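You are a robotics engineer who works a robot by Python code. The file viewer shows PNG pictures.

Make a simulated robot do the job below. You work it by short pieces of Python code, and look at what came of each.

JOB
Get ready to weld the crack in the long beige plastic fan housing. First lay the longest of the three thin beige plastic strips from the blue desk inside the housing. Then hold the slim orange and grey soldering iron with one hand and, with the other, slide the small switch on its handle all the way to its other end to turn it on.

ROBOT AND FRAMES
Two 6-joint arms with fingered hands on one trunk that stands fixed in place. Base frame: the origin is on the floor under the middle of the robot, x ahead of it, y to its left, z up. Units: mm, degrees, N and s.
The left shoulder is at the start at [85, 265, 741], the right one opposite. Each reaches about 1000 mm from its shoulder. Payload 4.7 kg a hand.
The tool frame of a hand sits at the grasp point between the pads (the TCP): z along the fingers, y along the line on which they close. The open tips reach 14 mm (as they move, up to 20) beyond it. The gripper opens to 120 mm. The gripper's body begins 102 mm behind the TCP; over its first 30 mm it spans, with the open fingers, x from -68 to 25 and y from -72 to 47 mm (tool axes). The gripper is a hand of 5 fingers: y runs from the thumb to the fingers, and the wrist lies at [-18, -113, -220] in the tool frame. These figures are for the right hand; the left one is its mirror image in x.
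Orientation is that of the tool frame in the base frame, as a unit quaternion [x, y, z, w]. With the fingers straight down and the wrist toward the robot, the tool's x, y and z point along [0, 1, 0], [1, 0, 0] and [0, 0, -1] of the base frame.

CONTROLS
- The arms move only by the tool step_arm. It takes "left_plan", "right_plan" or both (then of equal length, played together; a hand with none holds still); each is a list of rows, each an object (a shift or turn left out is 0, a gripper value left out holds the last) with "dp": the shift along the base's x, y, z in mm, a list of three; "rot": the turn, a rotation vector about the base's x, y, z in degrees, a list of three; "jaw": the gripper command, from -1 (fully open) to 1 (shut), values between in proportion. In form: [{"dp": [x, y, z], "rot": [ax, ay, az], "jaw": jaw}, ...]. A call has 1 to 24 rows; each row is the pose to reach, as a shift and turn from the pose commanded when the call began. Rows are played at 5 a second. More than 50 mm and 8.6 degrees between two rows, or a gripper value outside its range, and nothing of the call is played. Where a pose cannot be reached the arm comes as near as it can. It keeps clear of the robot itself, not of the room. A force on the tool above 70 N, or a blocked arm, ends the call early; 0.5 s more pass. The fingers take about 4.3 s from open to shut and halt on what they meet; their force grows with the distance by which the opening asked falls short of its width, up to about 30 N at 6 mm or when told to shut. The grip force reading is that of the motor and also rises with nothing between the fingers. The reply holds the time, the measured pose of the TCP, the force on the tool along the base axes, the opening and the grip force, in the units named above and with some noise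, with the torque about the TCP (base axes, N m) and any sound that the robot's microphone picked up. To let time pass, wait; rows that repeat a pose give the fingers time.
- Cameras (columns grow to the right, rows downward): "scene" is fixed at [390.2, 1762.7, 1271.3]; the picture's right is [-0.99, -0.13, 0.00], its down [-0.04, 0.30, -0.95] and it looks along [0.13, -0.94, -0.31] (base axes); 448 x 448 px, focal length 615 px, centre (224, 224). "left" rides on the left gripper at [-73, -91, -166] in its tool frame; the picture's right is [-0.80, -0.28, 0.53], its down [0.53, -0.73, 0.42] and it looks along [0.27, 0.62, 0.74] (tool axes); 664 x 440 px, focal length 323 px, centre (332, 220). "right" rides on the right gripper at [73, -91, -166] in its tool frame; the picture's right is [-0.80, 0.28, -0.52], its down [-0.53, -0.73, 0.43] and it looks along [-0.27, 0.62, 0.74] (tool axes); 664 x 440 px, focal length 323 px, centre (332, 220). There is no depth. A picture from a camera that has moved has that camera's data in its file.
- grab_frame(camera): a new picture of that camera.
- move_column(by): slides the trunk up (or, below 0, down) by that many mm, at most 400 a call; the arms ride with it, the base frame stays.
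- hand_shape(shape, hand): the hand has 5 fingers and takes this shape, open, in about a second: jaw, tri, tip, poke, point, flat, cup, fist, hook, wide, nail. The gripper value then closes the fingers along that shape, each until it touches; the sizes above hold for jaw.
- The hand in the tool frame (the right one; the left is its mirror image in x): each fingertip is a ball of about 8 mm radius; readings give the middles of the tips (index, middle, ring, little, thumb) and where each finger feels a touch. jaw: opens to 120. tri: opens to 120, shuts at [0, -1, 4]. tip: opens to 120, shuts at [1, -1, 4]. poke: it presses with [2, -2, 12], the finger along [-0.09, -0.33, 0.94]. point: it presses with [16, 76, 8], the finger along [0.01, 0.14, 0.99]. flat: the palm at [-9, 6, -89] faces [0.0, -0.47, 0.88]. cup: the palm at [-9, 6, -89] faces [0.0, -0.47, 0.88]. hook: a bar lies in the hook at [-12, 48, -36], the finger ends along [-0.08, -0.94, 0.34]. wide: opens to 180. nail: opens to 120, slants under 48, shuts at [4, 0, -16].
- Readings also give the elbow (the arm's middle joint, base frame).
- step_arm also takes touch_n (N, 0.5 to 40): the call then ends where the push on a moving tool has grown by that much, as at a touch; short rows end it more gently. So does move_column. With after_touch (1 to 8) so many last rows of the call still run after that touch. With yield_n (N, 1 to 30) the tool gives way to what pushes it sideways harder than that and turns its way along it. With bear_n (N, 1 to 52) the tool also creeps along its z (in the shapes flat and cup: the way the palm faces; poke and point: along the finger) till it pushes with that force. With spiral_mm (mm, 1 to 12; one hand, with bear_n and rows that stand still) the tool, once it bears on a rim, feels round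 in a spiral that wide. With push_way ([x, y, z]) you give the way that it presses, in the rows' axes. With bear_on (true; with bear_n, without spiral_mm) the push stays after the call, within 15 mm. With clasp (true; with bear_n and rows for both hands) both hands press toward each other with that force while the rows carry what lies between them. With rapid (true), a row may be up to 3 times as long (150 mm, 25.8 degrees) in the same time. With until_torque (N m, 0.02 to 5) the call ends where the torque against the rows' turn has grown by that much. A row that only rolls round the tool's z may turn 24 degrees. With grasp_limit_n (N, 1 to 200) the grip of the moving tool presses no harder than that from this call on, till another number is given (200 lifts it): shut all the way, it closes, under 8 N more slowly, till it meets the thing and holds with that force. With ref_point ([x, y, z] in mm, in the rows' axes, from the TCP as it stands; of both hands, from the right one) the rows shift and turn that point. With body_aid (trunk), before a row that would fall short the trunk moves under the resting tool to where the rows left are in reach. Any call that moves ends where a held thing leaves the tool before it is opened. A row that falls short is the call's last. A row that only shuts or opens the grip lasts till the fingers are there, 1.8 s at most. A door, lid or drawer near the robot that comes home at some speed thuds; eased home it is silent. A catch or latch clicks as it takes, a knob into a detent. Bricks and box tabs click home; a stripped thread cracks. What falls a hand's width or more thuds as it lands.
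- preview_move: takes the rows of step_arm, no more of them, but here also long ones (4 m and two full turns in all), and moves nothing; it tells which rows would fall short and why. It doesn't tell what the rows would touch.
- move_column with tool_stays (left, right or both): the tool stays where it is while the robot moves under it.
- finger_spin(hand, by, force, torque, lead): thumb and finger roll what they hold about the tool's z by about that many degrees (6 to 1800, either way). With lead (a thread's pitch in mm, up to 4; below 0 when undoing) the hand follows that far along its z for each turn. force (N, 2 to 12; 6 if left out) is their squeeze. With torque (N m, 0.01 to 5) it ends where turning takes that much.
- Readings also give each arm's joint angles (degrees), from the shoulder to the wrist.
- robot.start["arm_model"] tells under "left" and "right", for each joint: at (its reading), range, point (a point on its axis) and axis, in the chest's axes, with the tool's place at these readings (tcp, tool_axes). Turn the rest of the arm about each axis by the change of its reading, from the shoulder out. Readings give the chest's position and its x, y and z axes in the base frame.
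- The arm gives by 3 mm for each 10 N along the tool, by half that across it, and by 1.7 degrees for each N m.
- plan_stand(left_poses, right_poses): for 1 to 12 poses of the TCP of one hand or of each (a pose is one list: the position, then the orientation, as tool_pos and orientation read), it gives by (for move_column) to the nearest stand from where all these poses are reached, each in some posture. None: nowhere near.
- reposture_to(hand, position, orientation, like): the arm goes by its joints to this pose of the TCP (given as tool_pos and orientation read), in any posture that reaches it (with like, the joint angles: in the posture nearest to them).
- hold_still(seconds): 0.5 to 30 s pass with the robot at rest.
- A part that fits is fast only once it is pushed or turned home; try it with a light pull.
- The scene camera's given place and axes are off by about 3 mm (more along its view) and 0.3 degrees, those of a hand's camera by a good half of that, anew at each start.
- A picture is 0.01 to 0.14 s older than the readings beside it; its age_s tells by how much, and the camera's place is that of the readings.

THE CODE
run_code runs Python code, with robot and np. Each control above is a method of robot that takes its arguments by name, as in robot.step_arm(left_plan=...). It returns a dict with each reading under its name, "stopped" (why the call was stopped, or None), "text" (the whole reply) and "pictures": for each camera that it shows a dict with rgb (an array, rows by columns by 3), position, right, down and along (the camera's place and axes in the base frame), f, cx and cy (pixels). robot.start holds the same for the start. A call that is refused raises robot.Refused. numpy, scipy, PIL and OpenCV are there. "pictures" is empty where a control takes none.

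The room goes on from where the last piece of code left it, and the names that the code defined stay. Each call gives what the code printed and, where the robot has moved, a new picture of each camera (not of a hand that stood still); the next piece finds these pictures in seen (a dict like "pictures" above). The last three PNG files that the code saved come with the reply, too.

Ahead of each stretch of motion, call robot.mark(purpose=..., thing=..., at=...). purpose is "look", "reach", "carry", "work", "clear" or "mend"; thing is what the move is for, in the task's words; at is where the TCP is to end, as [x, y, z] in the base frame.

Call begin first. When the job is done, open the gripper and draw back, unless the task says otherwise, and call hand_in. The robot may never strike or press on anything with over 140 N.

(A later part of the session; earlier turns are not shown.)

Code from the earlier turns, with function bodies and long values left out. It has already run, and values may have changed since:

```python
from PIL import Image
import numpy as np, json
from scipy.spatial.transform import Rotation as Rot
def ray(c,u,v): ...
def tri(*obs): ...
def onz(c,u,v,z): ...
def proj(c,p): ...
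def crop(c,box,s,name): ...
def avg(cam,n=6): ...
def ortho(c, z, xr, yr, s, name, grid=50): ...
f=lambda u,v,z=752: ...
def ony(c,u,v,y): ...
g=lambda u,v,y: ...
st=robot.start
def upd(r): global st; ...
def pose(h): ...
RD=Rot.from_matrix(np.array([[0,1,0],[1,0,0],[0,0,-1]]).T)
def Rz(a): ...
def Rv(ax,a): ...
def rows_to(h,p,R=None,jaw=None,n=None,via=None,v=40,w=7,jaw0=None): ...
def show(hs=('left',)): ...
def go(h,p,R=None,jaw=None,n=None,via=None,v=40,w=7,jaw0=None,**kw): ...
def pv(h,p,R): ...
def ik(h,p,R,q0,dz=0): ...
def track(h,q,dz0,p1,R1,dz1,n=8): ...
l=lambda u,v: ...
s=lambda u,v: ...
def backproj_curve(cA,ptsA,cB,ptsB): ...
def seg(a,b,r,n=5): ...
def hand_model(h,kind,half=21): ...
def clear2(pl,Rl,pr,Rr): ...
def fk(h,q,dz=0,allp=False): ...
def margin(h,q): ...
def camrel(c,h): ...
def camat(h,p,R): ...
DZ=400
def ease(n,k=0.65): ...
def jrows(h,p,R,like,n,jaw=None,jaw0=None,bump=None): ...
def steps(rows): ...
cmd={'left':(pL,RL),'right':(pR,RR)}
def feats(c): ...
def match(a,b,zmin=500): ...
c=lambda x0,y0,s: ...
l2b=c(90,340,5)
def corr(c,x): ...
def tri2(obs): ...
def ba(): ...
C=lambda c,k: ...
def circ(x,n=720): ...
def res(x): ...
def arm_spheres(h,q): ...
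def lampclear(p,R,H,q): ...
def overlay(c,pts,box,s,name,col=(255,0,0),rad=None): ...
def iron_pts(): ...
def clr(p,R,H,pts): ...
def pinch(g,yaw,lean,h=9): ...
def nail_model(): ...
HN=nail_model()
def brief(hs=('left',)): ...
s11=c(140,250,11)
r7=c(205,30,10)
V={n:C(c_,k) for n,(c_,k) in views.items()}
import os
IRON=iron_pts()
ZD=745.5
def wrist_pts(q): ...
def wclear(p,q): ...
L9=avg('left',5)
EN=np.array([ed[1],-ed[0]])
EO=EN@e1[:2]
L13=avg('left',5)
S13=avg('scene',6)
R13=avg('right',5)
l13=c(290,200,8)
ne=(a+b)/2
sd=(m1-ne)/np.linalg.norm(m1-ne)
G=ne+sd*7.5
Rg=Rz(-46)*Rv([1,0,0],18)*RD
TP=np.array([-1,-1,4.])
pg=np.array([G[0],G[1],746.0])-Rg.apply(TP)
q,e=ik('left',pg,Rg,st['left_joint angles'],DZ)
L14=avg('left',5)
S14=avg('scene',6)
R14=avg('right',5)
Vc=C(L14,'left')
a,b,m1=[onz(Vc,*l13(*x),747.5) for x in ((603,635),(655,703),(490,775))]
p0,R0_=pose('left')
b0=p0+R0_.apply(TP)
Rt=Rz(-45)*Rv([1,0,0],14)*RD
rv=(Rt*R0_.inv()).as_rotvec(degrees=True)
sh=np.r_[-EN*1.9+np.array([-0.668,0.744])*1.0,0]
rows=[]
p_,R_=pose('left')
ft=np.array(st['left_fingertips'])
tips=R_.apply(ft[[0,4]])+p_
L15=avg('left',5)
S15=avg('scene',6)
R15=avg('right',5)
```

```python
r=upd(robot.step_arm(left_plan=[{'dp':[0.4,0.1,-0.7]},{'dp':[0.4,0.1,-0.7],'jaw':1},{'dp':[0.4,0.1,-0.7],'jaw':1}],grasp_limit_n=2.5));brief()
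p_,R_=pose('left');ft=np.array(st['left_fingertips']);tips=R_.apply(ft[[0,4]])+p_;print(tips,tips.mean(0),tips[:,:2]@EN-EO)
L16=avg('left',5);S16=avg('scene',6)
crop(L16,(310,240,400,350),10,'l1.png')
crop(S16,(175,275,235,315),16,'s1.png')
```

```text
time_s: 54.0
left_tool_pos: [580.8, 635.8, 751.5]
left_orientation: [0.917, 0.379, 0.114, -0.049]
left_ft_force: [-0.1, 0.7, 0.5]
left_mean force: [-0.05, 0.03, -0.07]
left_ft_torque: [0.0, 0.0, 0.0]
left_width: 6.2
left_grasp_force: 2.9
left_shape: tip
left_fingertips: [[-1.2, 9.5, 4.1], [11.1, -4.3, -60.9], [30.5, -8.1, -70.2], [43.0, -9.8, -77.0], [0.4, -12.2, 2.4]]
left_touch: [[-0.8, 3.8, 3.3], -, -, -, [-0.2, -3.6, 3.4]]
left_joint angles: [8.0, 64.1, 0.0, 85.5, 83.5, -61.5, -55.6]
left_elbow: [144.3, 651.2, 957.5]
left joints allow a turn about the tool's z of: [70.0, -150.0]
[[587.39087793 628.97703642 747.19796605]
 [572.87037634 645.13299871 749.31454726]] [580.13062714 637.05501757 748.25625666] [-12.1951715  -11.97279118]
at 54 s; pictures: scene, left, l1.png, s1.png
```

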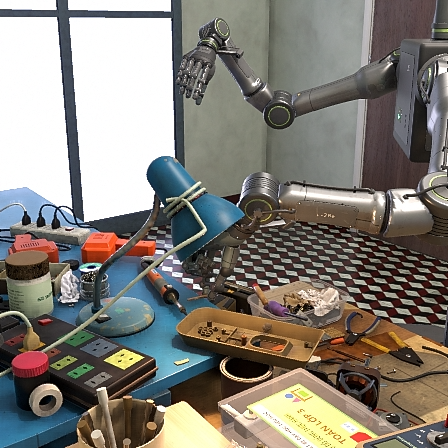

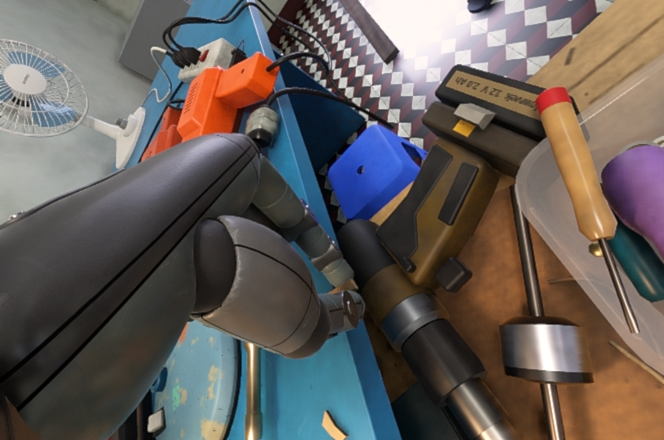

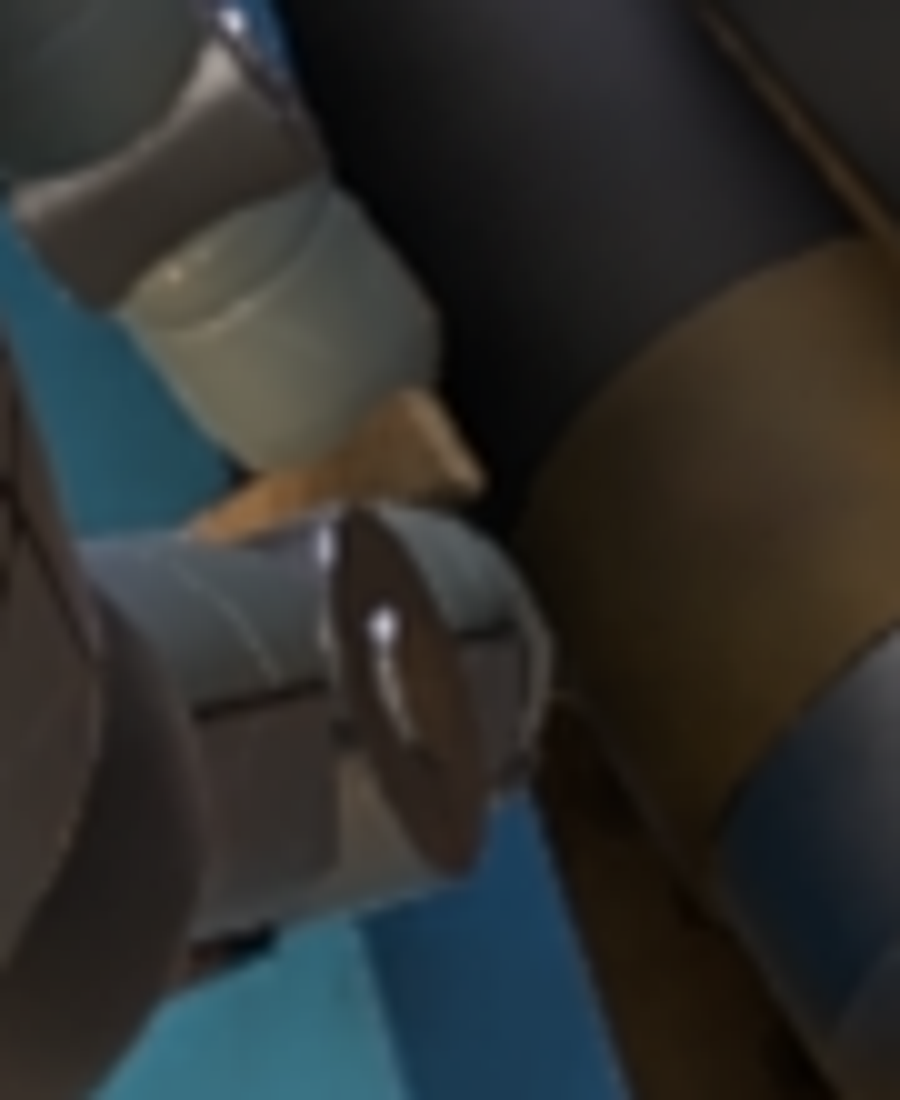

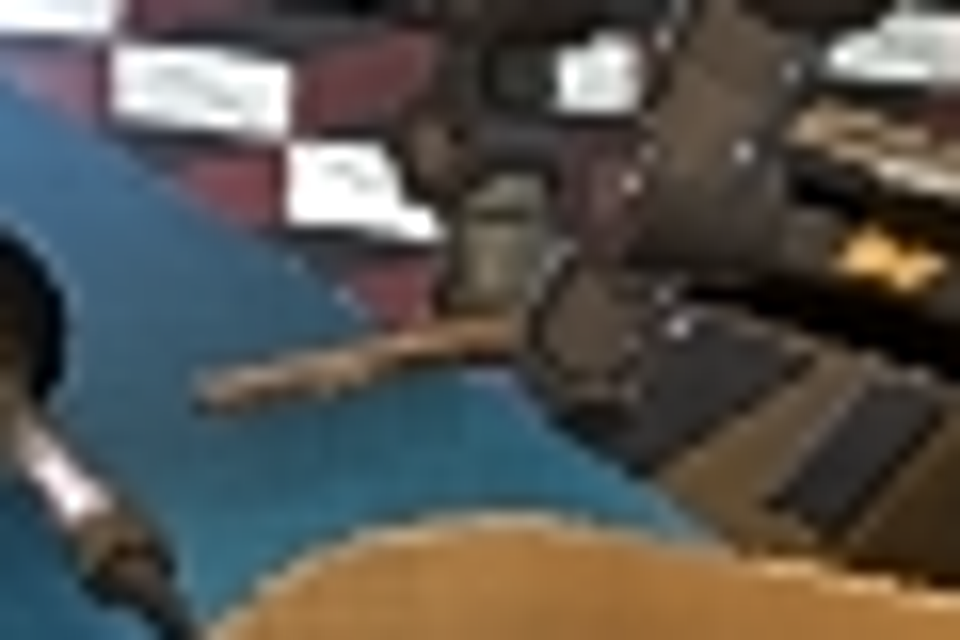

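```python
robot.mark(purpose='carry',thing='longest thin beige plastic strip',at=[500,800,770])
rows=[{'dp':d} for d in ([0,0,2],[0,0,5],[0,0,9],[1,1,14],[3,6,19],[5,13,24],[6,18,27])]
for i,r_ in enumerate(rows[3:]):r_['rot']=[0,0,2.5*(i+1)]
p0,R0_=pose('left');p=p0+rows[-1]['dp'];q,e=ik('left',p,Rz(10)*R0_,st['left_joint angles'],DZ);w=wclear(p,q);print(w,lampclear(p,Rz(10)*R0_,HN,q));assert w>15
r=upd(robot.step_arm(left_plan=rows));brief()
L17=avg('left',5);S17=avg('scene',6);R17=avg('right',5)
crop(L17,(220,190,470,440),4,'l1.png')
crop(S17,(150,260,340,390),7,'s1.png')
crop(R17,(190,0,310,130),9,'r1.png')
```

```text
45.3 (43.7, [50.0, -60.0, -148.0])
time_s: 56.1
left_tool_pos: [587.7, 654.4, 778.6]
left_orientation: [0.88, 0.458, 0.11, -0.06]
left_ft_force: [-0.1, -0.5, -0.1]
left_ft_torque: [0.0, -0.01, 0.03]
left_width: 6.2
left_grasp_force: 2.5
left_shape: tip
left_fingertips: [[-1.2, 9.5, 4.1], [10.8, -3.7, -62.2], [30.4, -8.3, -70.8], [42.7, -8.5, -77.5], [0.4, -12.2, 2.4]]
left_touch: [[-1.3, 4.5, 3.8], -, -, -, [0.5, -2.7, 4.2]]
left_joint angles: [8.0, 67.0, 0.0, 87.5, 79.0, -59.1, -42.6]
left_elbow: [145.8, 659.0, 973.4]
left joints allow a turn about the tool's z of: [80.0, -130.0]
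at 56 s; pictures: scene, left, l1.png, s1.png, r1.png
```

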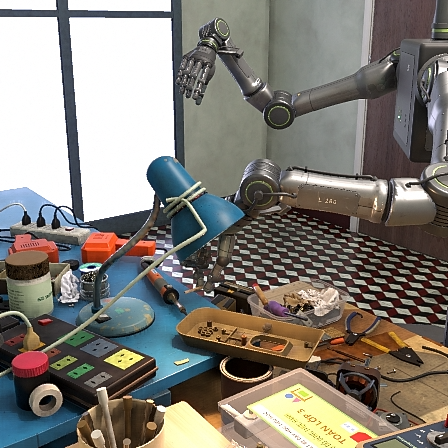

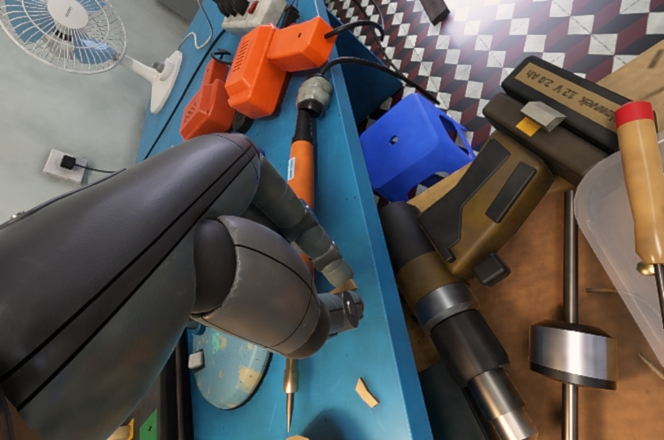

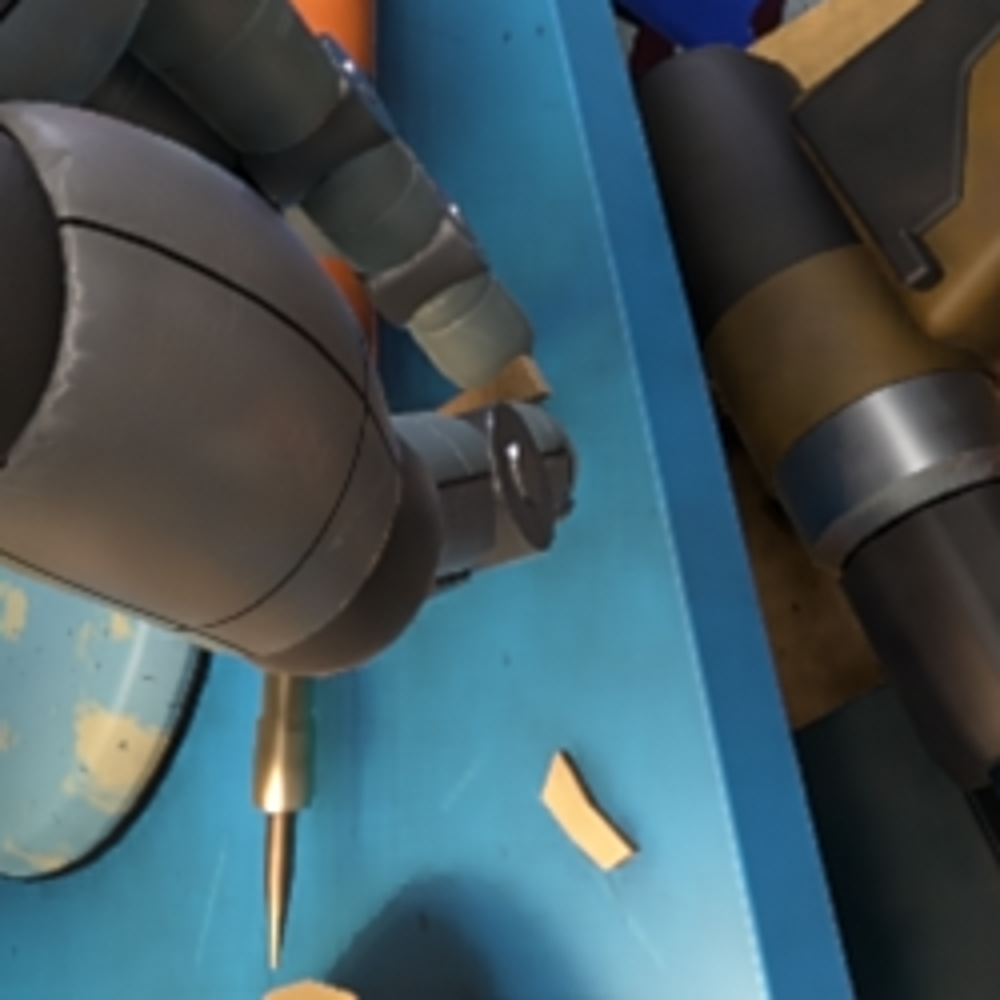

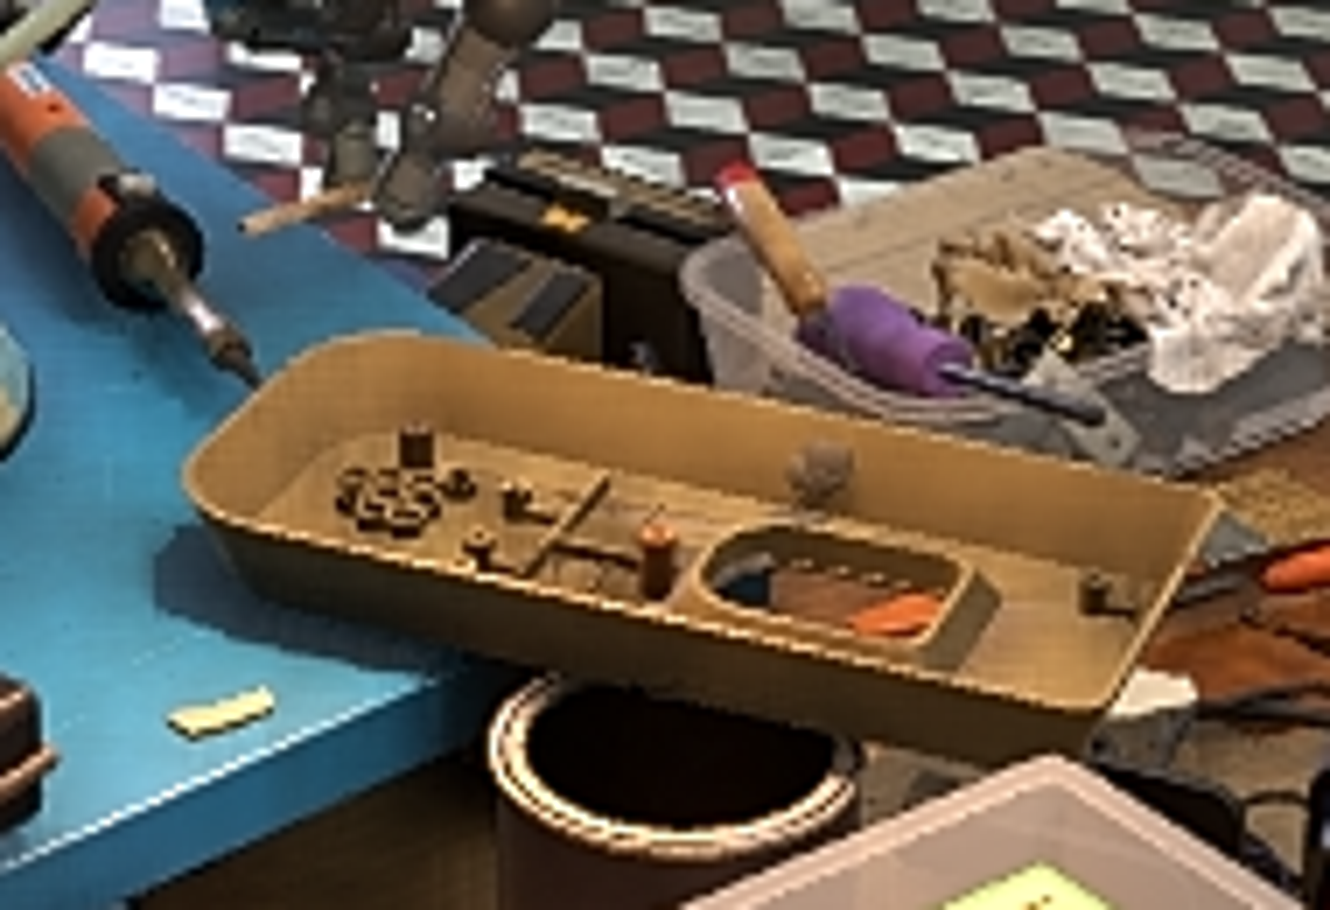

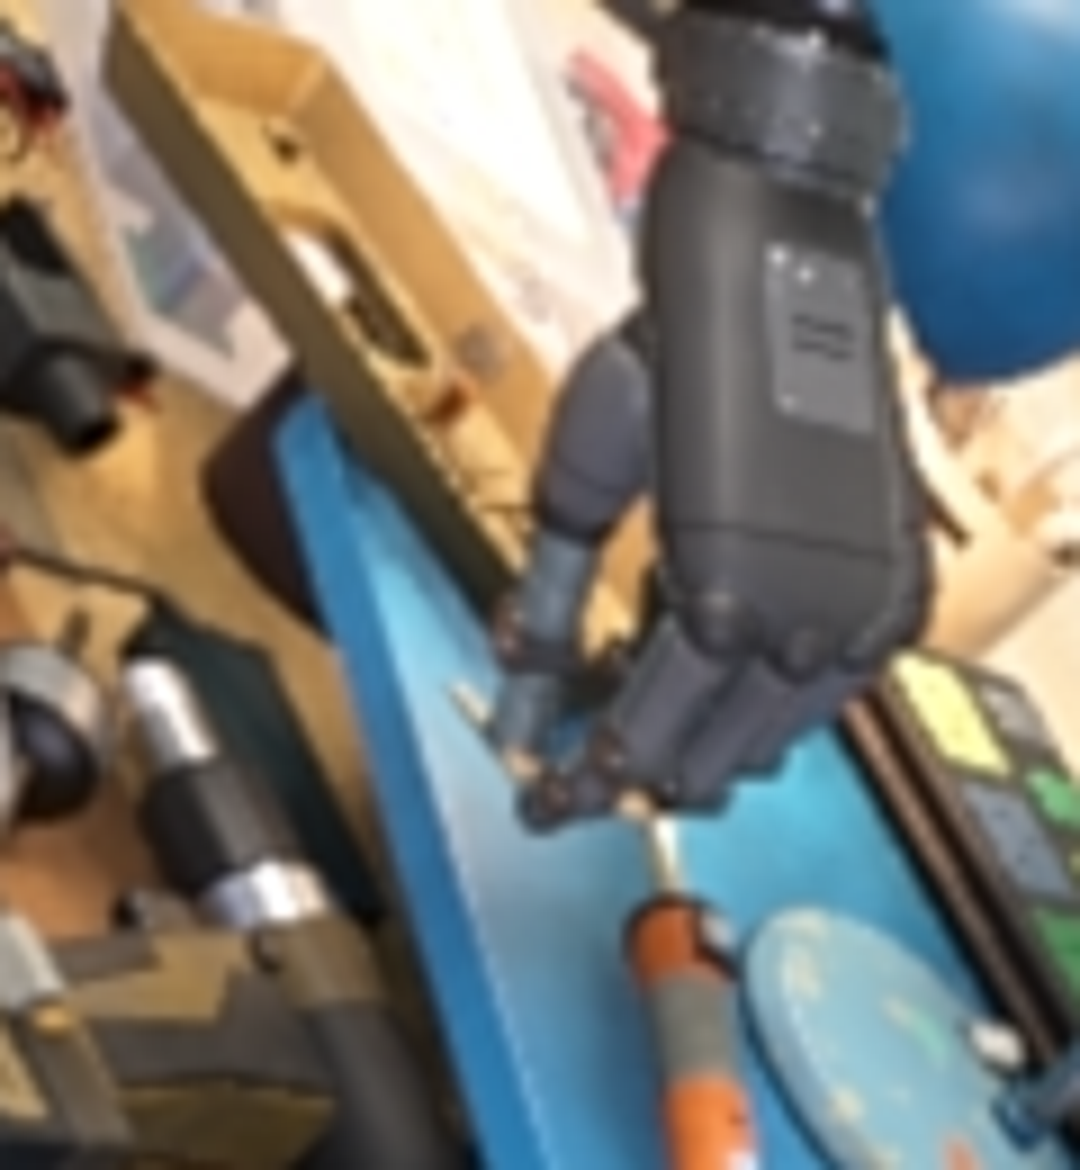

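```python
s7=c(150,260,7);r9=c(190,0,9);l0=c(100,280,6);Sx=C(S17,'scene');Rx=C(R17,'right')
print('strip far end',tri((Sx,*s7(240,228)),(Rx,*r9(655,815))))
print('left near corner',tri((Sx,*s7(1100,708)),(Rx,*r9(330,62))))
print('orange post top',tri((Sx,*s7(658,533)),(V['L0'],*l0(422,597)),(Rx,*r9(462,393))),'foot',tri((Sx,*s7(655,592)),(V['L0'],*l0(478,595))))
for z in (775,780,785):
    print(z,'right rim S',onz(Sx,*s7(500,348),z),onz(Sx,*s7(1200,493),z),' L0',onz(V['L0'],*l0(610,320),z),onz(V['L0'],*l0(515,950),z))
    print(z,'left rim S',onz(Sx,*s7(270,535),z),onz(Sx,*s7(1050,708),z),' L2',onz(V['L2'],*l2b(833,480),z),onz(V['L0'],*l0(205,950),z))
ortho(Sx,748,(440,640),(720,900),5,'o1.png',grid=20)
ortho(C(L9,'left'),748,(440,640),(720,900),5,'o2.png',grid=20)
ortho(V['L0'],748,(440,640),(720,900),5,'o3.png',grid=20)
im=Image.new('RGB',(1800,1000));a=Image.open('o3.png');a.paste(Image.open('o2.png').crop((0,0,900,420)),(0,0));im.paste(Image.open('o1.png'),(0,0));im.paste(a,(900,0));im.save('o.png')
for n in ('o1','o2','o3'):os.remove(n+'.png')
```

```text
strip far end (array([618.2, 695. , 778.2]), [0.3, 0.3])
left near corner (array([382.9, 906.9, 771.3]), [2.3, 2.3])
orange post top (array([487.8, 826.7, 764.3]), [0.5, 0.6, 0.1]) foot (array([488.8, 827.1, 748.6]), [0.1, 0.1])
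775 right rim S [537.8 752.2 775. ] [357.7 807.  775. ]  L0 [518.  749.1 775. ] [401.4 780.6 775. ]
775 left rim S [577.9 860.2 775. ] [391.8 913.6 775. ]  L2 [561.1 854.4 775. ] [432.4 880.9 775. ]
780 right rim S [536.4 762.4 780. ] [358.  816.7 780. ]  L0 [514.5 743.3 780. ] [399.7 774.4 780. ]
780 left rim S [576.1 869.3 780. ] [391.8 922.1 780. ]  L2 [559.9 849.9 780. ] [430.2 873.  780. ]
785 right rim S [534.9 772.6 785. ] [358.4 826.3 785. ]  L0 [510.9 737.6 785. ] [398.1 768.1 785. ]
785 left rim S [574.2 878.4 785. ] [391.9 930.7 785. ]  L2 [558.8 845.4 785. ] [428.1 865.1 785. ]
at 56 s; pictures: o.png
```

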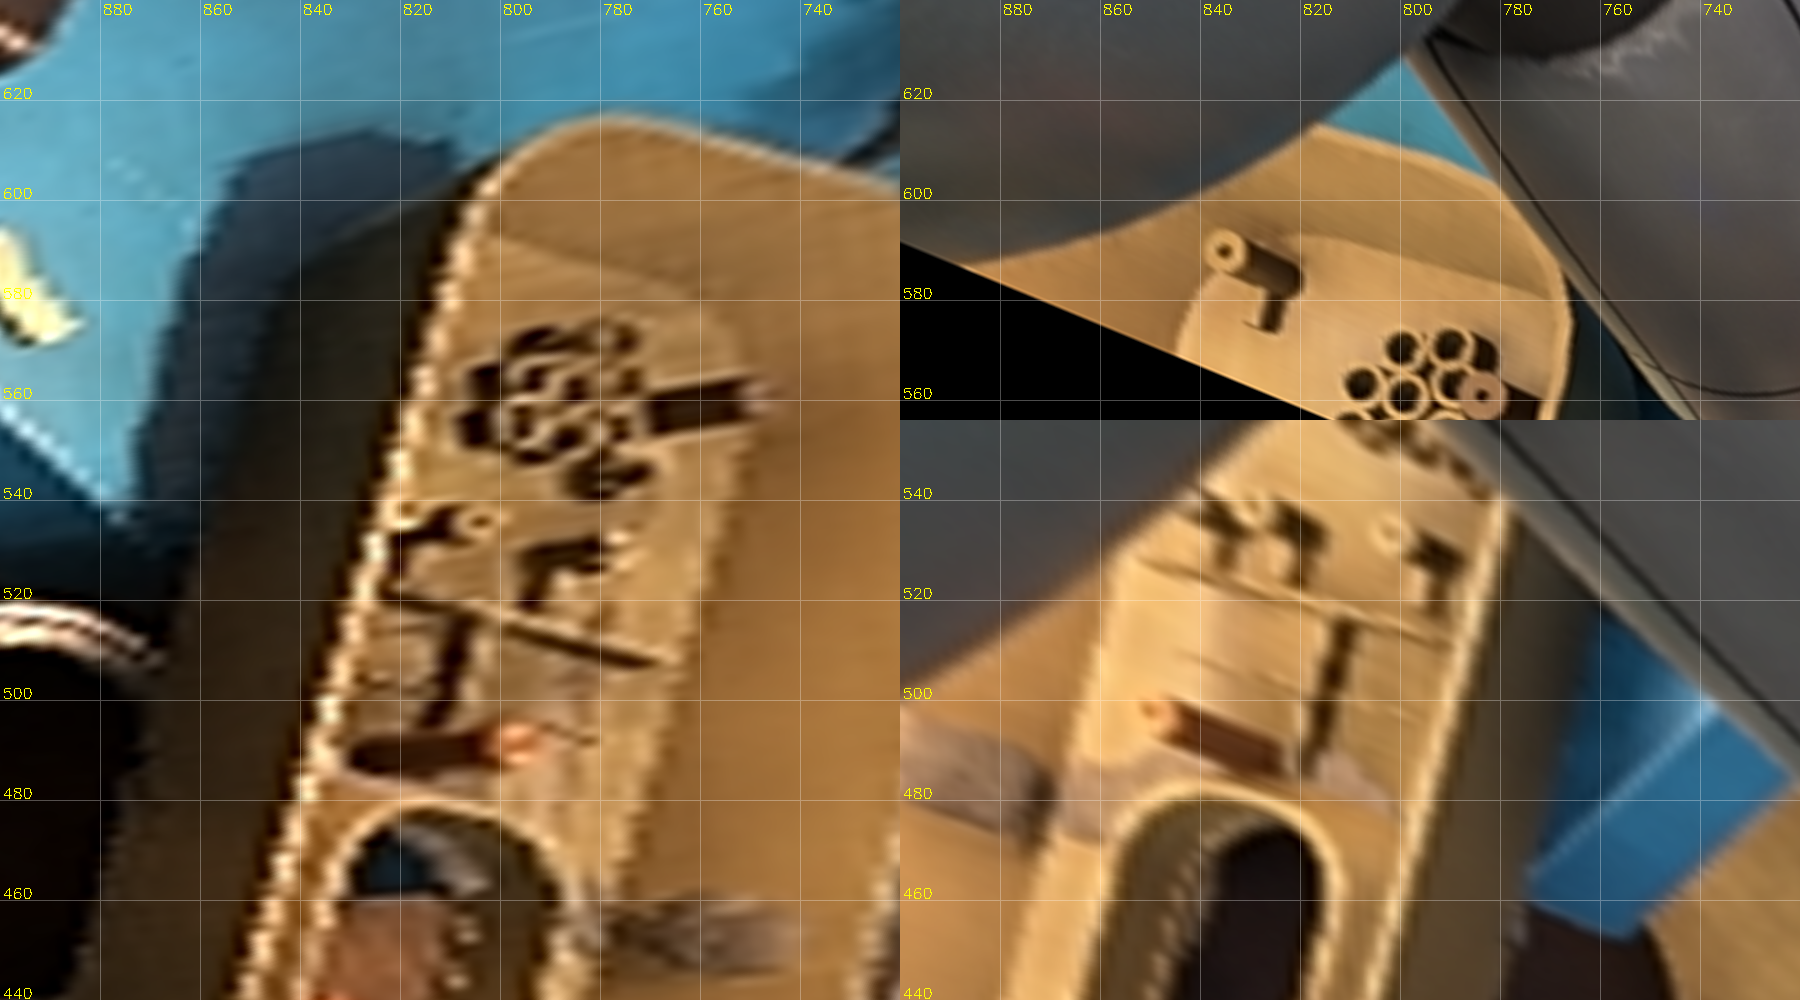

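```python
def tip_model():
    S=[]
    for x in (-10,10,30,50): S+=seg((x,33,-98),(x,-60,-148),17,7)
    S+=seg((18,-75,-168),(18,-113,-220),36,3)+[(-73,-91,-166,25)]
    S+=seg((-1,12,4),(-2,27,-10),10,4)+seg((-2,27,-10),(-5,42,-42),9,5)+seg((-5,42,-42),(-10,35,-98),10,5)
    for a,b in [((12,38,-39),(11,7,-38)),((33,35,-43),(31,3,-44)),((54,24,-55),(47,1,-58))]: S+=seg((a[0],35,-98),a,10,4)+seg(a,b,9.5,4)
    S+=seg((0,-14,3),(0,-30,-18),11,4)+seg((0,-32,-22),(-3,-48,-62),13,4)+seg((-3,-48,-62),(-3,-38,-115),18,4)
    return np.array(S,float)
HT=tip_model()
from scipy.interpolate import CubicSpline,PchipInterpolator
def ori(yaw,lean=0,pitch=0): return Rz(yaw)*Rv([0,1,0],-pitch)*Rv([1,0,0],lean)*RD
ha=np.array([0.96,-0.28,0]);hb=np.array([0.28,0.96,0]);HC=np.array([503,814,0.])
HOUS=np.array([HC+ha*a+hb*b*(45+(z-748)*.25)+[0,0,z] for a in np.arange(-145,80,2) for b in (-1,1) for z in (750,755,760,765,770,773)]+[HC+ha*a+hb*b+[0,0,773] for a in (-143,92) for b in np.arange(-50,50,2)]+[[488,827,z] for z in range(750,768,2)])
def spline_path(P_,A_,n):
    P_=np.array(P_,float);d=np.r_[0,np.cumsum(np.linalg.norm(np.diff(P_,axis=0),axis=1))];d/=d[-1]
    f=CubicSpline(d,P_,bc_type='natural');g_=PchipInterpolator(d,np.array(A_,float));ts=ease(n,0.75);return f(ts),g_(ts)
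p0,R0_=pose('left');b0=p0+R0_.apply(TP);print(b0,(ori(-35,14)*R0_.inv()).as_rotvec(degrees=True))
Ps,As=spline_path([b0,[553,682,792],[512,730,798],[498,782,790],[497,795,771]],[[-35,14,0],[-27,13,9],[-18,10,18],[-14,4,20],[-13,-1,20]],18)
q=np.array(st['left_joint angles']);rows=[]
for b_,a_ in zip(Ps,As):
    Rr=ori(*a_);pp=b_-Rr.apply(TP);q,e=ik('left',pp,Rr,q,DZ)
    print(b_.round(),round(e,1),wclear(pp,q),lampclear(pp,Rr,HT,q),clr(pp,Rr,HT,HOUS),fk('left',q,DZ,True)[3].round())
    rows.append({'dp':(pp-p0).tolist(),'rot':(Rr*R0_.inv()).as_rotvec(degrees=True).tolist()})
print(steps(rows),q.round(),[x.round() for x in fk('left',q,DZ,True)]);print(robot.preview_move(left_plan=rows)['text'])
```

```text
[586.87903235 655.00577839 774.48186393] [-0.48222657 -0.00102683 -0.02392523]
[584. 657. 776.] 0.0 42.9 (39.2, [50.0, -60.0, -148.0]) (63.8, [0.0, -19.0, -4.0]) [143. 658. 975.]
[580. 661. 779.] 0.0 42.8 (34.3, [50.0, -60.0, -148.0]) (61.6, [0.0, -14.0, 3.0]) [134. 662. 982.]
[574. 665. 782.] 0.0 44.0 (29.3, [50.0, -60.0, -148.0]) (58.7, [0.0, -14.0, 3.0]) [122. 667. 991.]
[567. 671. 786.] 0.0 48.1 (25.6, [50.0, -60.0, -148.0]) (55.5, [0.0, -14.0, 3.0]) [ 108.  673. 1003.]
[558. 678. 790.] 0.0 55.7 (23.8, [50.0, -44.0, -140.0]) (52.0, [0.0, -14.0, 3.0]) [  93.  678. 1017.]
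[549. 685. 793.] 0.0 66.8 (21.0, [50.0, -29.0, -131.0]) (48.5, [0.0, -14.0, 3.0]) [  79.  682. 1032.]
[539. 694. 795.] 0.0 81.4 (17.8, [50.0, -14.0, -123.0]) (44.2, [0.0, -14.0, 3.0]) [  64.  686. 1047.]
[530. 704. 797.] 0.0 98.7 (12.1, [50.0, 18.0, -106.0]) (38.7, [0.0, -14.0, 3.0]) [  52.  688. 1061.]
[521. 715. 797.] 0.0 114.1 (5.6, [50.0, 33.0, -98.0]) (31.8, [0.0, -14.0, 3.0]) [  43.  690. 1073.]
[513. 728. 798.] 0.0 122.3 (6.4, [50.0, 33.0, -98.0]) (24.0, [0.0, -14.0, 3.0]) [  37.  690. 1081.]
[507. 742. 799.] 0.0 121.5 (15.7, [50.0, 33.0, -98.0]) (16.6, [0.0, -14.0, 3.0]) [  35.  691. 1084.]
[503. 756. 799.] 0.0 120.6 (22.0, [30.0, 33.0, -98.0]) (11.8, [0.0, -14.0, 3.0]) [  35.  690. 1083.]
[500. 768. 797.] 0.0 120.1 (28.6, [10.0, 33.0, -98.0]) (10.8, [0.0, -14.0, 3.0]) [  37.  690. 1076.]
[498. 778. 793.] 0.0 119.9 (35.7, [-10.0, 33.0, -98.0]) (12.0, [0.0, -14.0, 3.0]) [  40.  688. 1066.]
[498. 785. 787.] 0.0 119.5 (41.4, [-10.0, 33.0, -98.0]) (13.7, [0.0, -14.0, 3.0]) [  45.  687. 1055.]
[497. 790. 780.] 0.0 119.4 (48.1, [-10.0, 33.0, -98.0]) (15.9, [0.0, -14.0, 3.0]) [  52.  685. 1043.]
[497. 793. 775.] 0.0 119.8 (53.8, [-10.0, 33.0, -98.0]) (17.5, [0.0, -14.0, 3.0]) [  58.  683. 1033.]
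[497. 795. 771.] 0.0 120.5 (57.6, [-10.0, 33.0, -98.0]) (17.4, [0.0, -14.0, 3.0]) [  62.  681. 1028.]
(np.float64(15.3), np.float64(3.1)) [ -9.  76.   0.  65. 137. -43. -73.] [array([  71.,  191., 1135.]), array([  67.,  267., 1135.]), array([  56.,  391., 1104.]), array([  62.,  681., 1028.]), array([135., 757., 997.]), array([325., 858., 943.]), array([369., 847., 913.]), array([497., 796., 775.])]
every row is in reach
left fingertips at the last pose, as now bent (base frame): [[506.0, 792.0, 774.0], [474.0, 813.0, 832.0], [472.0, 834.0, 838.0], [472.0, 847.0, 844.0], [486.0, 798.0, 768.0]]
at 56 s; pictures: scene
```

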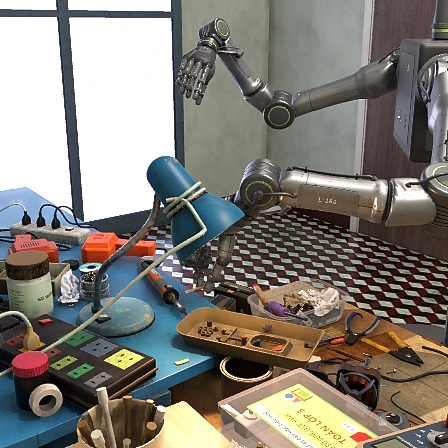

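```python
Ps,As=spline_path([b0,[550,677,782],[500,720,794],[492,778,792],[497,795,772]],[[-35,14,0],[-27,9,13],[-17,4,27],[-14,1,27],[-13,0,20]],18)
q=np.array(st['left_joint angles']);rows=[];cs=[]
FE=R0_.inv().apply(np.array([618.2,695,778.2])-p0);HS=np.vstack([HT,np.array(seg(TP,FE,4,8))])
for b_,a_ in zip(Ps,As):
    Rr=ori(*a_);pp=b_-Rr.apply(TP);q,e=ik('left',pp,Rr,q,DZ)
    cs.append((wclear(pp,q),lampclear(pp,Rr,HT,q)[0],clr(pp,Rr,HS,HOUS)[0],clr(pp,Rr,HS,IRON)[0]))
    rows.append({'dp':(pp-p0).tolist(),'rot':(Rr*R0_.inv()).as_rotvec(degrees=True).tolist()})
cs=np.array(cs);print(cs.T,steps(rows),q.round());t_=robot.preview_move(left_plan=rows)['text'];print(t_)
if cs[:,1].min()>19 and cs[:,2].min()>6 and t_.startswith('every'):
    r=upd(robot.step_arm(left_plan=rows));brief();cmd['left']=(pp,Rr)
    L18=avg('left',5);S18=avg('scene',6);R18=avg('right',5)
    crop(L18,(220,140,520,440),4,'l1.png')
    crop(S18,(150,260,340,390),7,'s1.png')
    crop(R18,(190,0,310,130),9,'r1.png')
```

```text
[[ 40.7  37.6  37.8  46.   63.4  88.  107.7 120.1 130.9 137.9 141.  142.8
  143.6 144.  141.3 133.4 125.6 120.6]
 [ 37.3  30.1  24.1  23.4  23.8  24.6  23.4  21.2  25.6  31.2  36.2  39.9
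   43.2  47.8  51.3  53.5  55.3  56.4]
 [ 52.7  45.7  36.7  26.8  18.2  14.3  11.6  10.3  11.6  14.9  17.9  12.2
    8.2   8.5  10.9  14.4  15.9  14.2]
 [ 15.6  18.4  22.3  27.2  33.1  39.9  48.6  59.4  70.7  81.   90.3  93.1
   93.6  92.9  91.   87.8  84.6  82.7]] (np.float64(15.8), np.float64(4.6)) [-10.  76.   0.  66. 138. -41. -73.]
every row is in reach
left fingertips at the last pose, as now bent (base frame): [[506.0, 792.0, 775.0], [474.0, 812.0, 833.0], [471.0, 833.0, 840.0], [471.0, 846.0, 846.0], [486.0, 798.0, 769.0]]
time_s: 60.2
left_tool_pos: [497.2, 795.3, 775.8]
left_orientation: [0.769, 0.614, 0.108, 0.139]
left_ft_force: [0.0, 0.0, -0.1]
left_ft_torque: [0.0, 0.02, 0.01]
left_width: 6.7
left_grasp_force: 1.9
left_shape: tip
left_fingertips: [[-1.2, 9.5, 4.1], [10.8, -3.7, -62.2], [29.8, -7.6, -72.1], [42.7, -8.5, -77.5], [0.4, -12.2, 2.4]]
left_touch: [[-1.7, 4.2, 4.2], -, -, -, [-0.9, -3.6, 4.6]]
left_joint angles: [-11.8, 76.9, 0.0, 67.2, 139.8, -39.7, -73.7]
left_elbow: [52.1, 682.8, 1036.2]
left joints allow a turn about the tool's z of: [60.0, -20.0]
at 60 s; pictures: scene, left, l1.png, s1.png, r1.png
```

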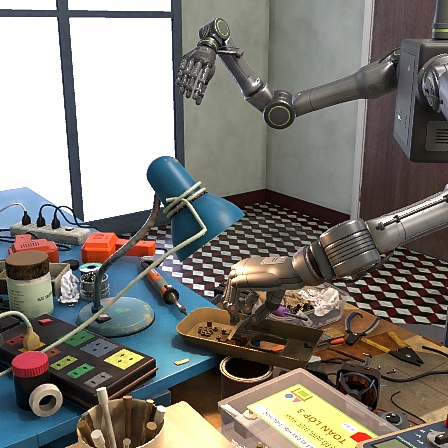

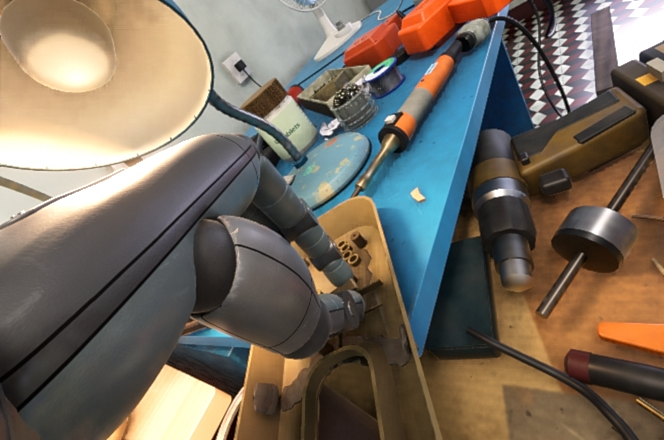

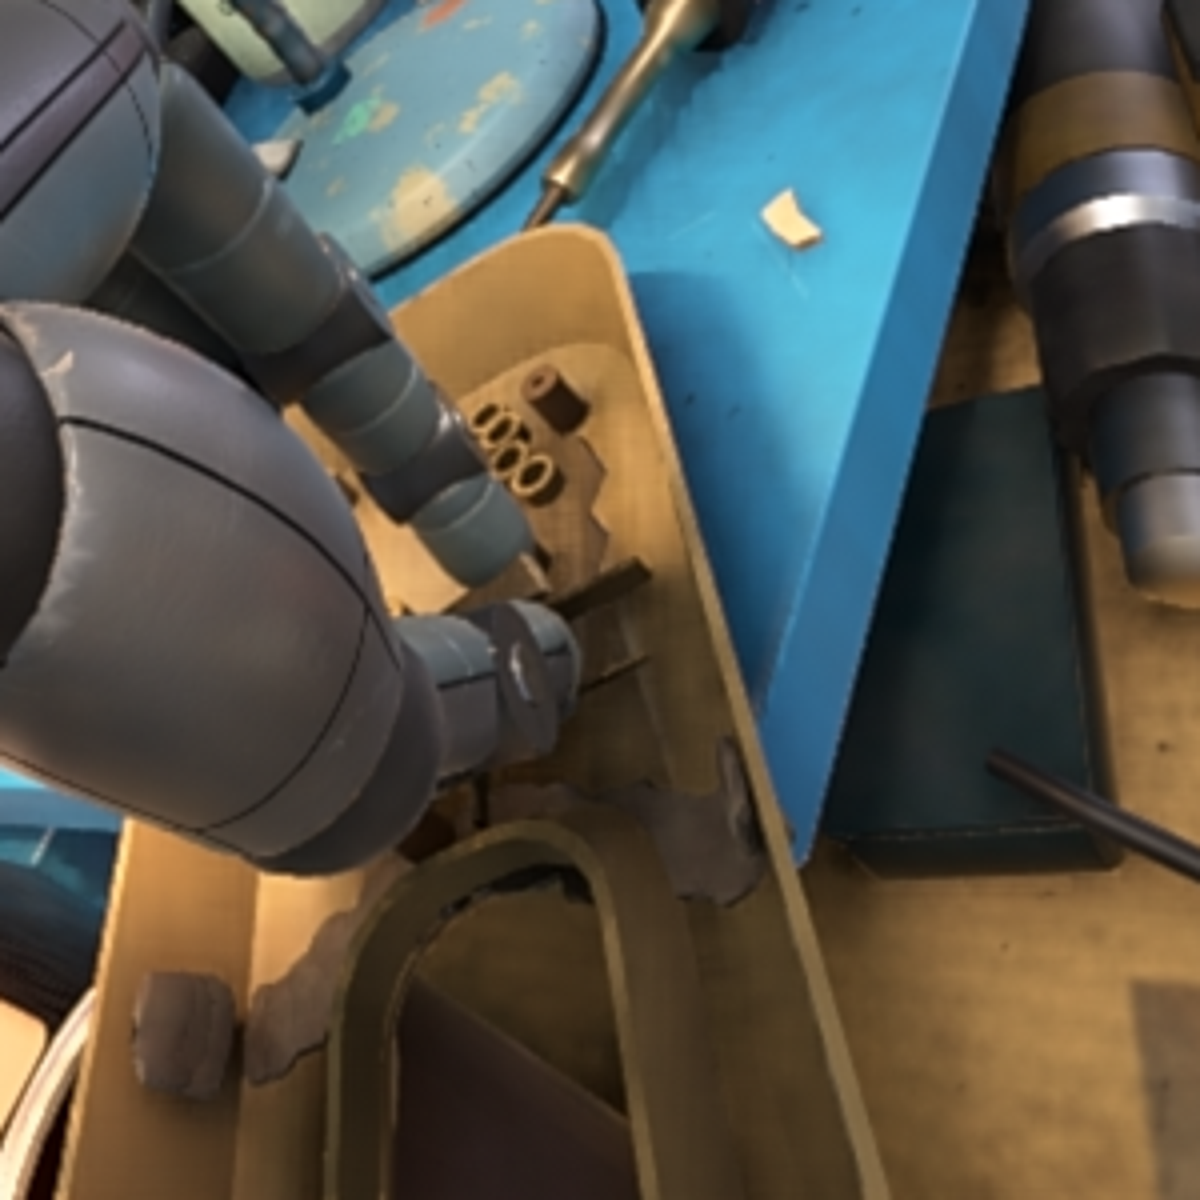

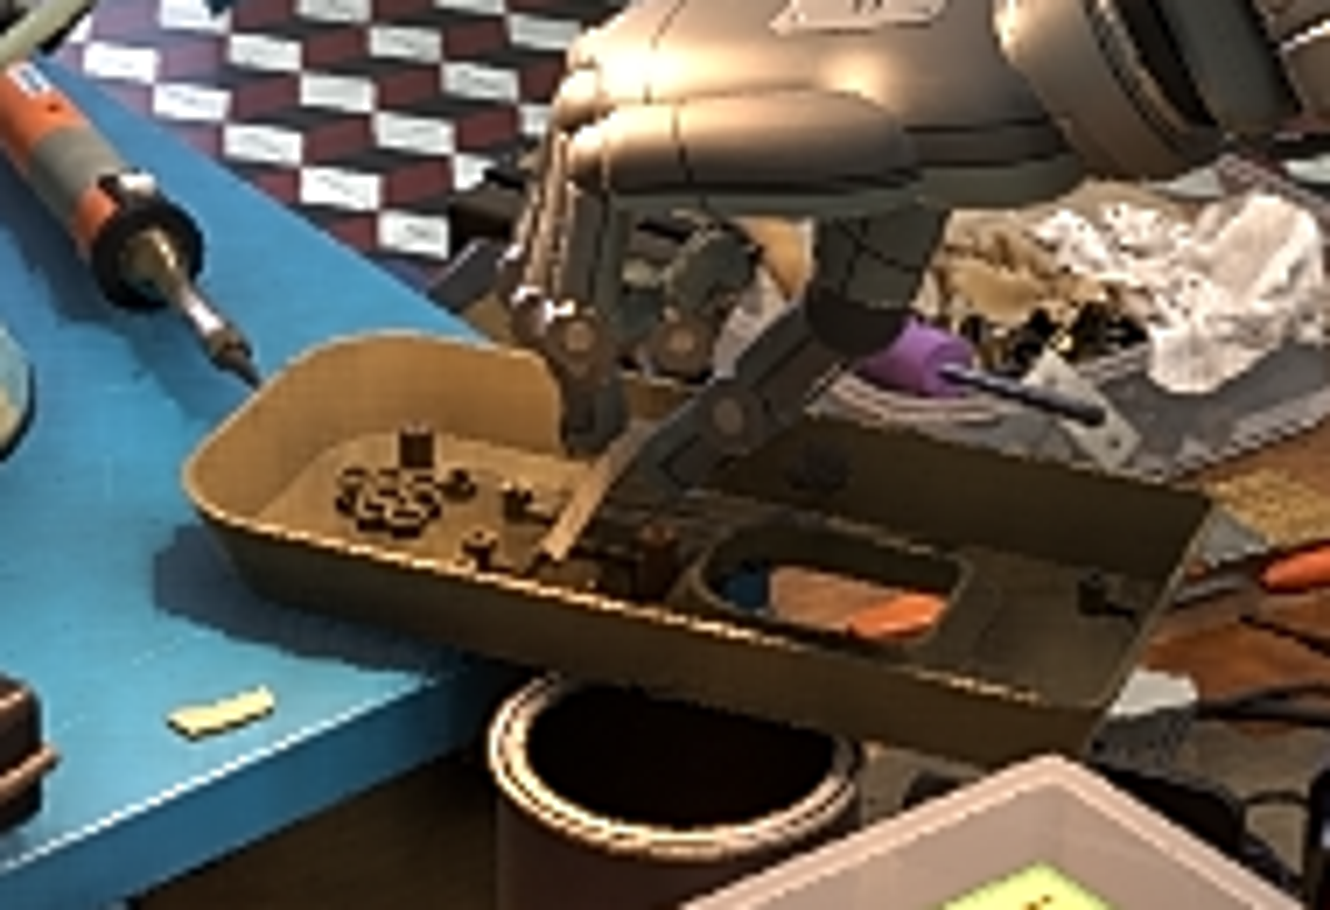

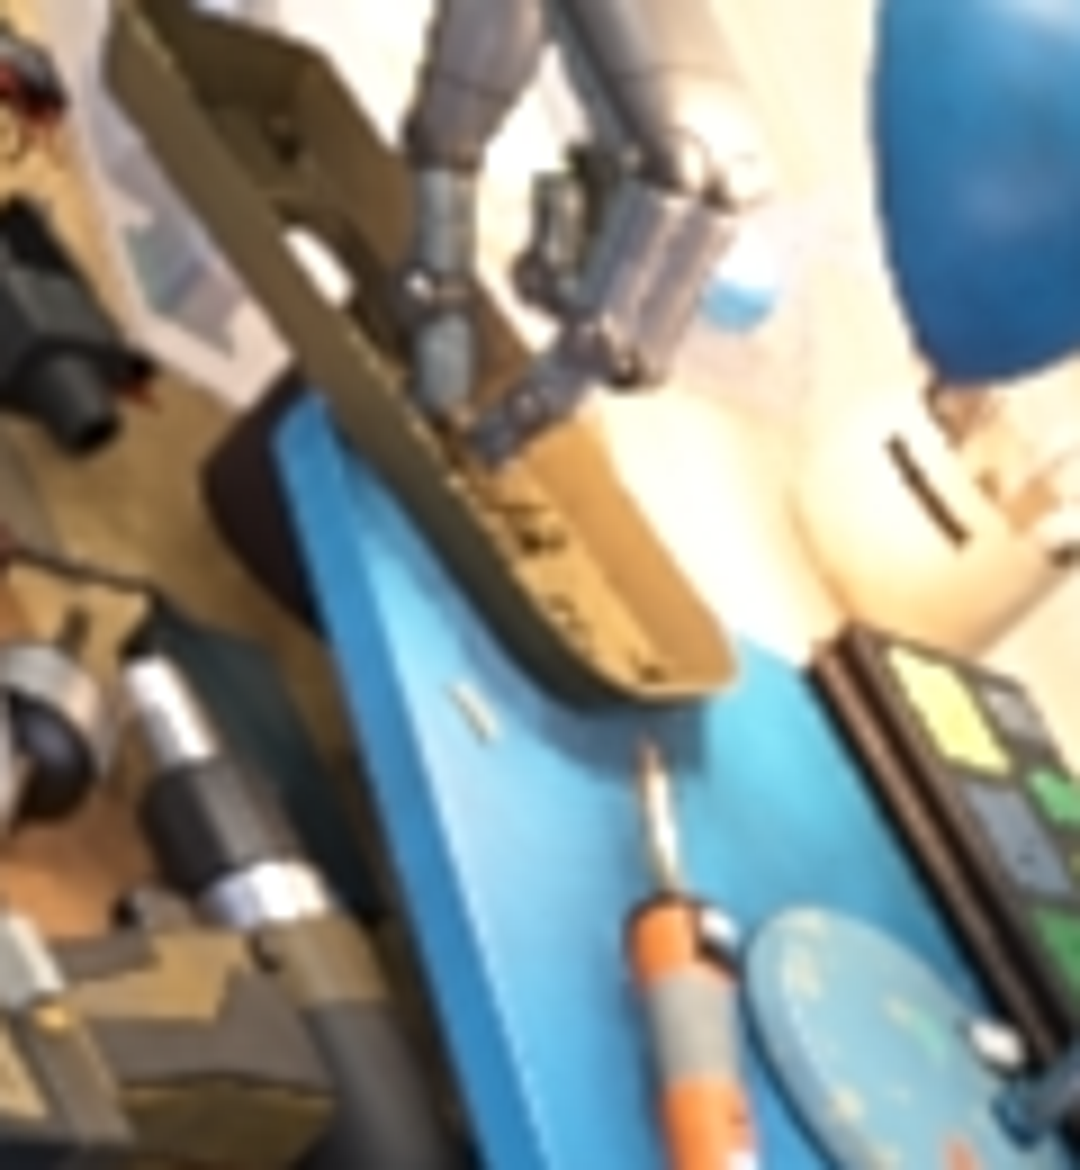

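```python
Rr=ori(-13,-2,14);pp=np.array([500,794,763.5])-Rr.apply(TP)
rows=rows_to('left',pp,Rr,n=4)
r=upd(robot.step_arm(left_plan=rows,touch_n=3));brief()
robot.mark(purpose='clear',thing='longest thin beige plastic strip',at=[495,750,800])
r=upd(robot.step_arm(left_plan=[{'dp':[0,0,0],'jaw':0.72}]));brief()
cmd['left']=pose('left')
L19=avg('left',5);S19=avg('scene',6)
crop(L19,(270,200,450,380),6,'l1.png')
crop(S19,(170,290,290,370),11,'s1.png')
```

```text
time_s: 61.6
left_tool_pos: [498.6, 795.8, 768.2]
left_orientation: [0.776, 0.619, 0.061, 0.11]
left_ft_force: [0.0, 0.3, 1.0]
left_ft_torque: [-0.03, 0.0, 0.01]
left_width: 6.7
left_grasp_force: 2.3
left_shape: tip
left_fingertips: [[-1.2, 9.5, 4.1], [10.8, -3.7, -62.2], [29.8, -7.6, -72.1], [42.7, -8.5, -77.5], [0.4, -12.2, 2.4]]
left_touch: [[-0.8, 3.6, 3.7], -, -, -, [-0.9, -3.6, 3.5]]
left_joint angles: [-6.8, 75.8, 0.0, 64.7, 126.9, -45.8, -63.2]
left_elbow: [73.7, 681.2, 1029.9]
left joints allow a turn about the tool's z of: [50.0, -20.0]
time_s: 63.1
left_tool_pos: [498.4, 795.6, 767.7]
left_orientation: [0.776, 0.619, 0.061, 0.11]
left_ft_force: [0.1, 1.2, -0.3]
left_mean force: [-0.2, -0.2, -0.05]
left_ft_torque: [-0.02, 0.02, 0.04]
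left_width: 18.0
left_grasp_force: 0.1
left_shape: tip
left_fingertips: [[-0.4, 16.4, 5.4], [10.5, -4.4, -57.1], [28.8, -7.3, -67.0], [43.2, -10.4, -73.9], [0.3, -16.7, 3.0]]
left_joint angles: [-6.8, 75.8, 0.0, 64.6, 126.8, -45.9, -63.2]
left_elbow: [75.1, 680.8, 1027.5]
left joints allow a turn about the tool's z of: [50.0, -20.0]
at 63 s; pictures: scene, left, l1.png, s1.png
```

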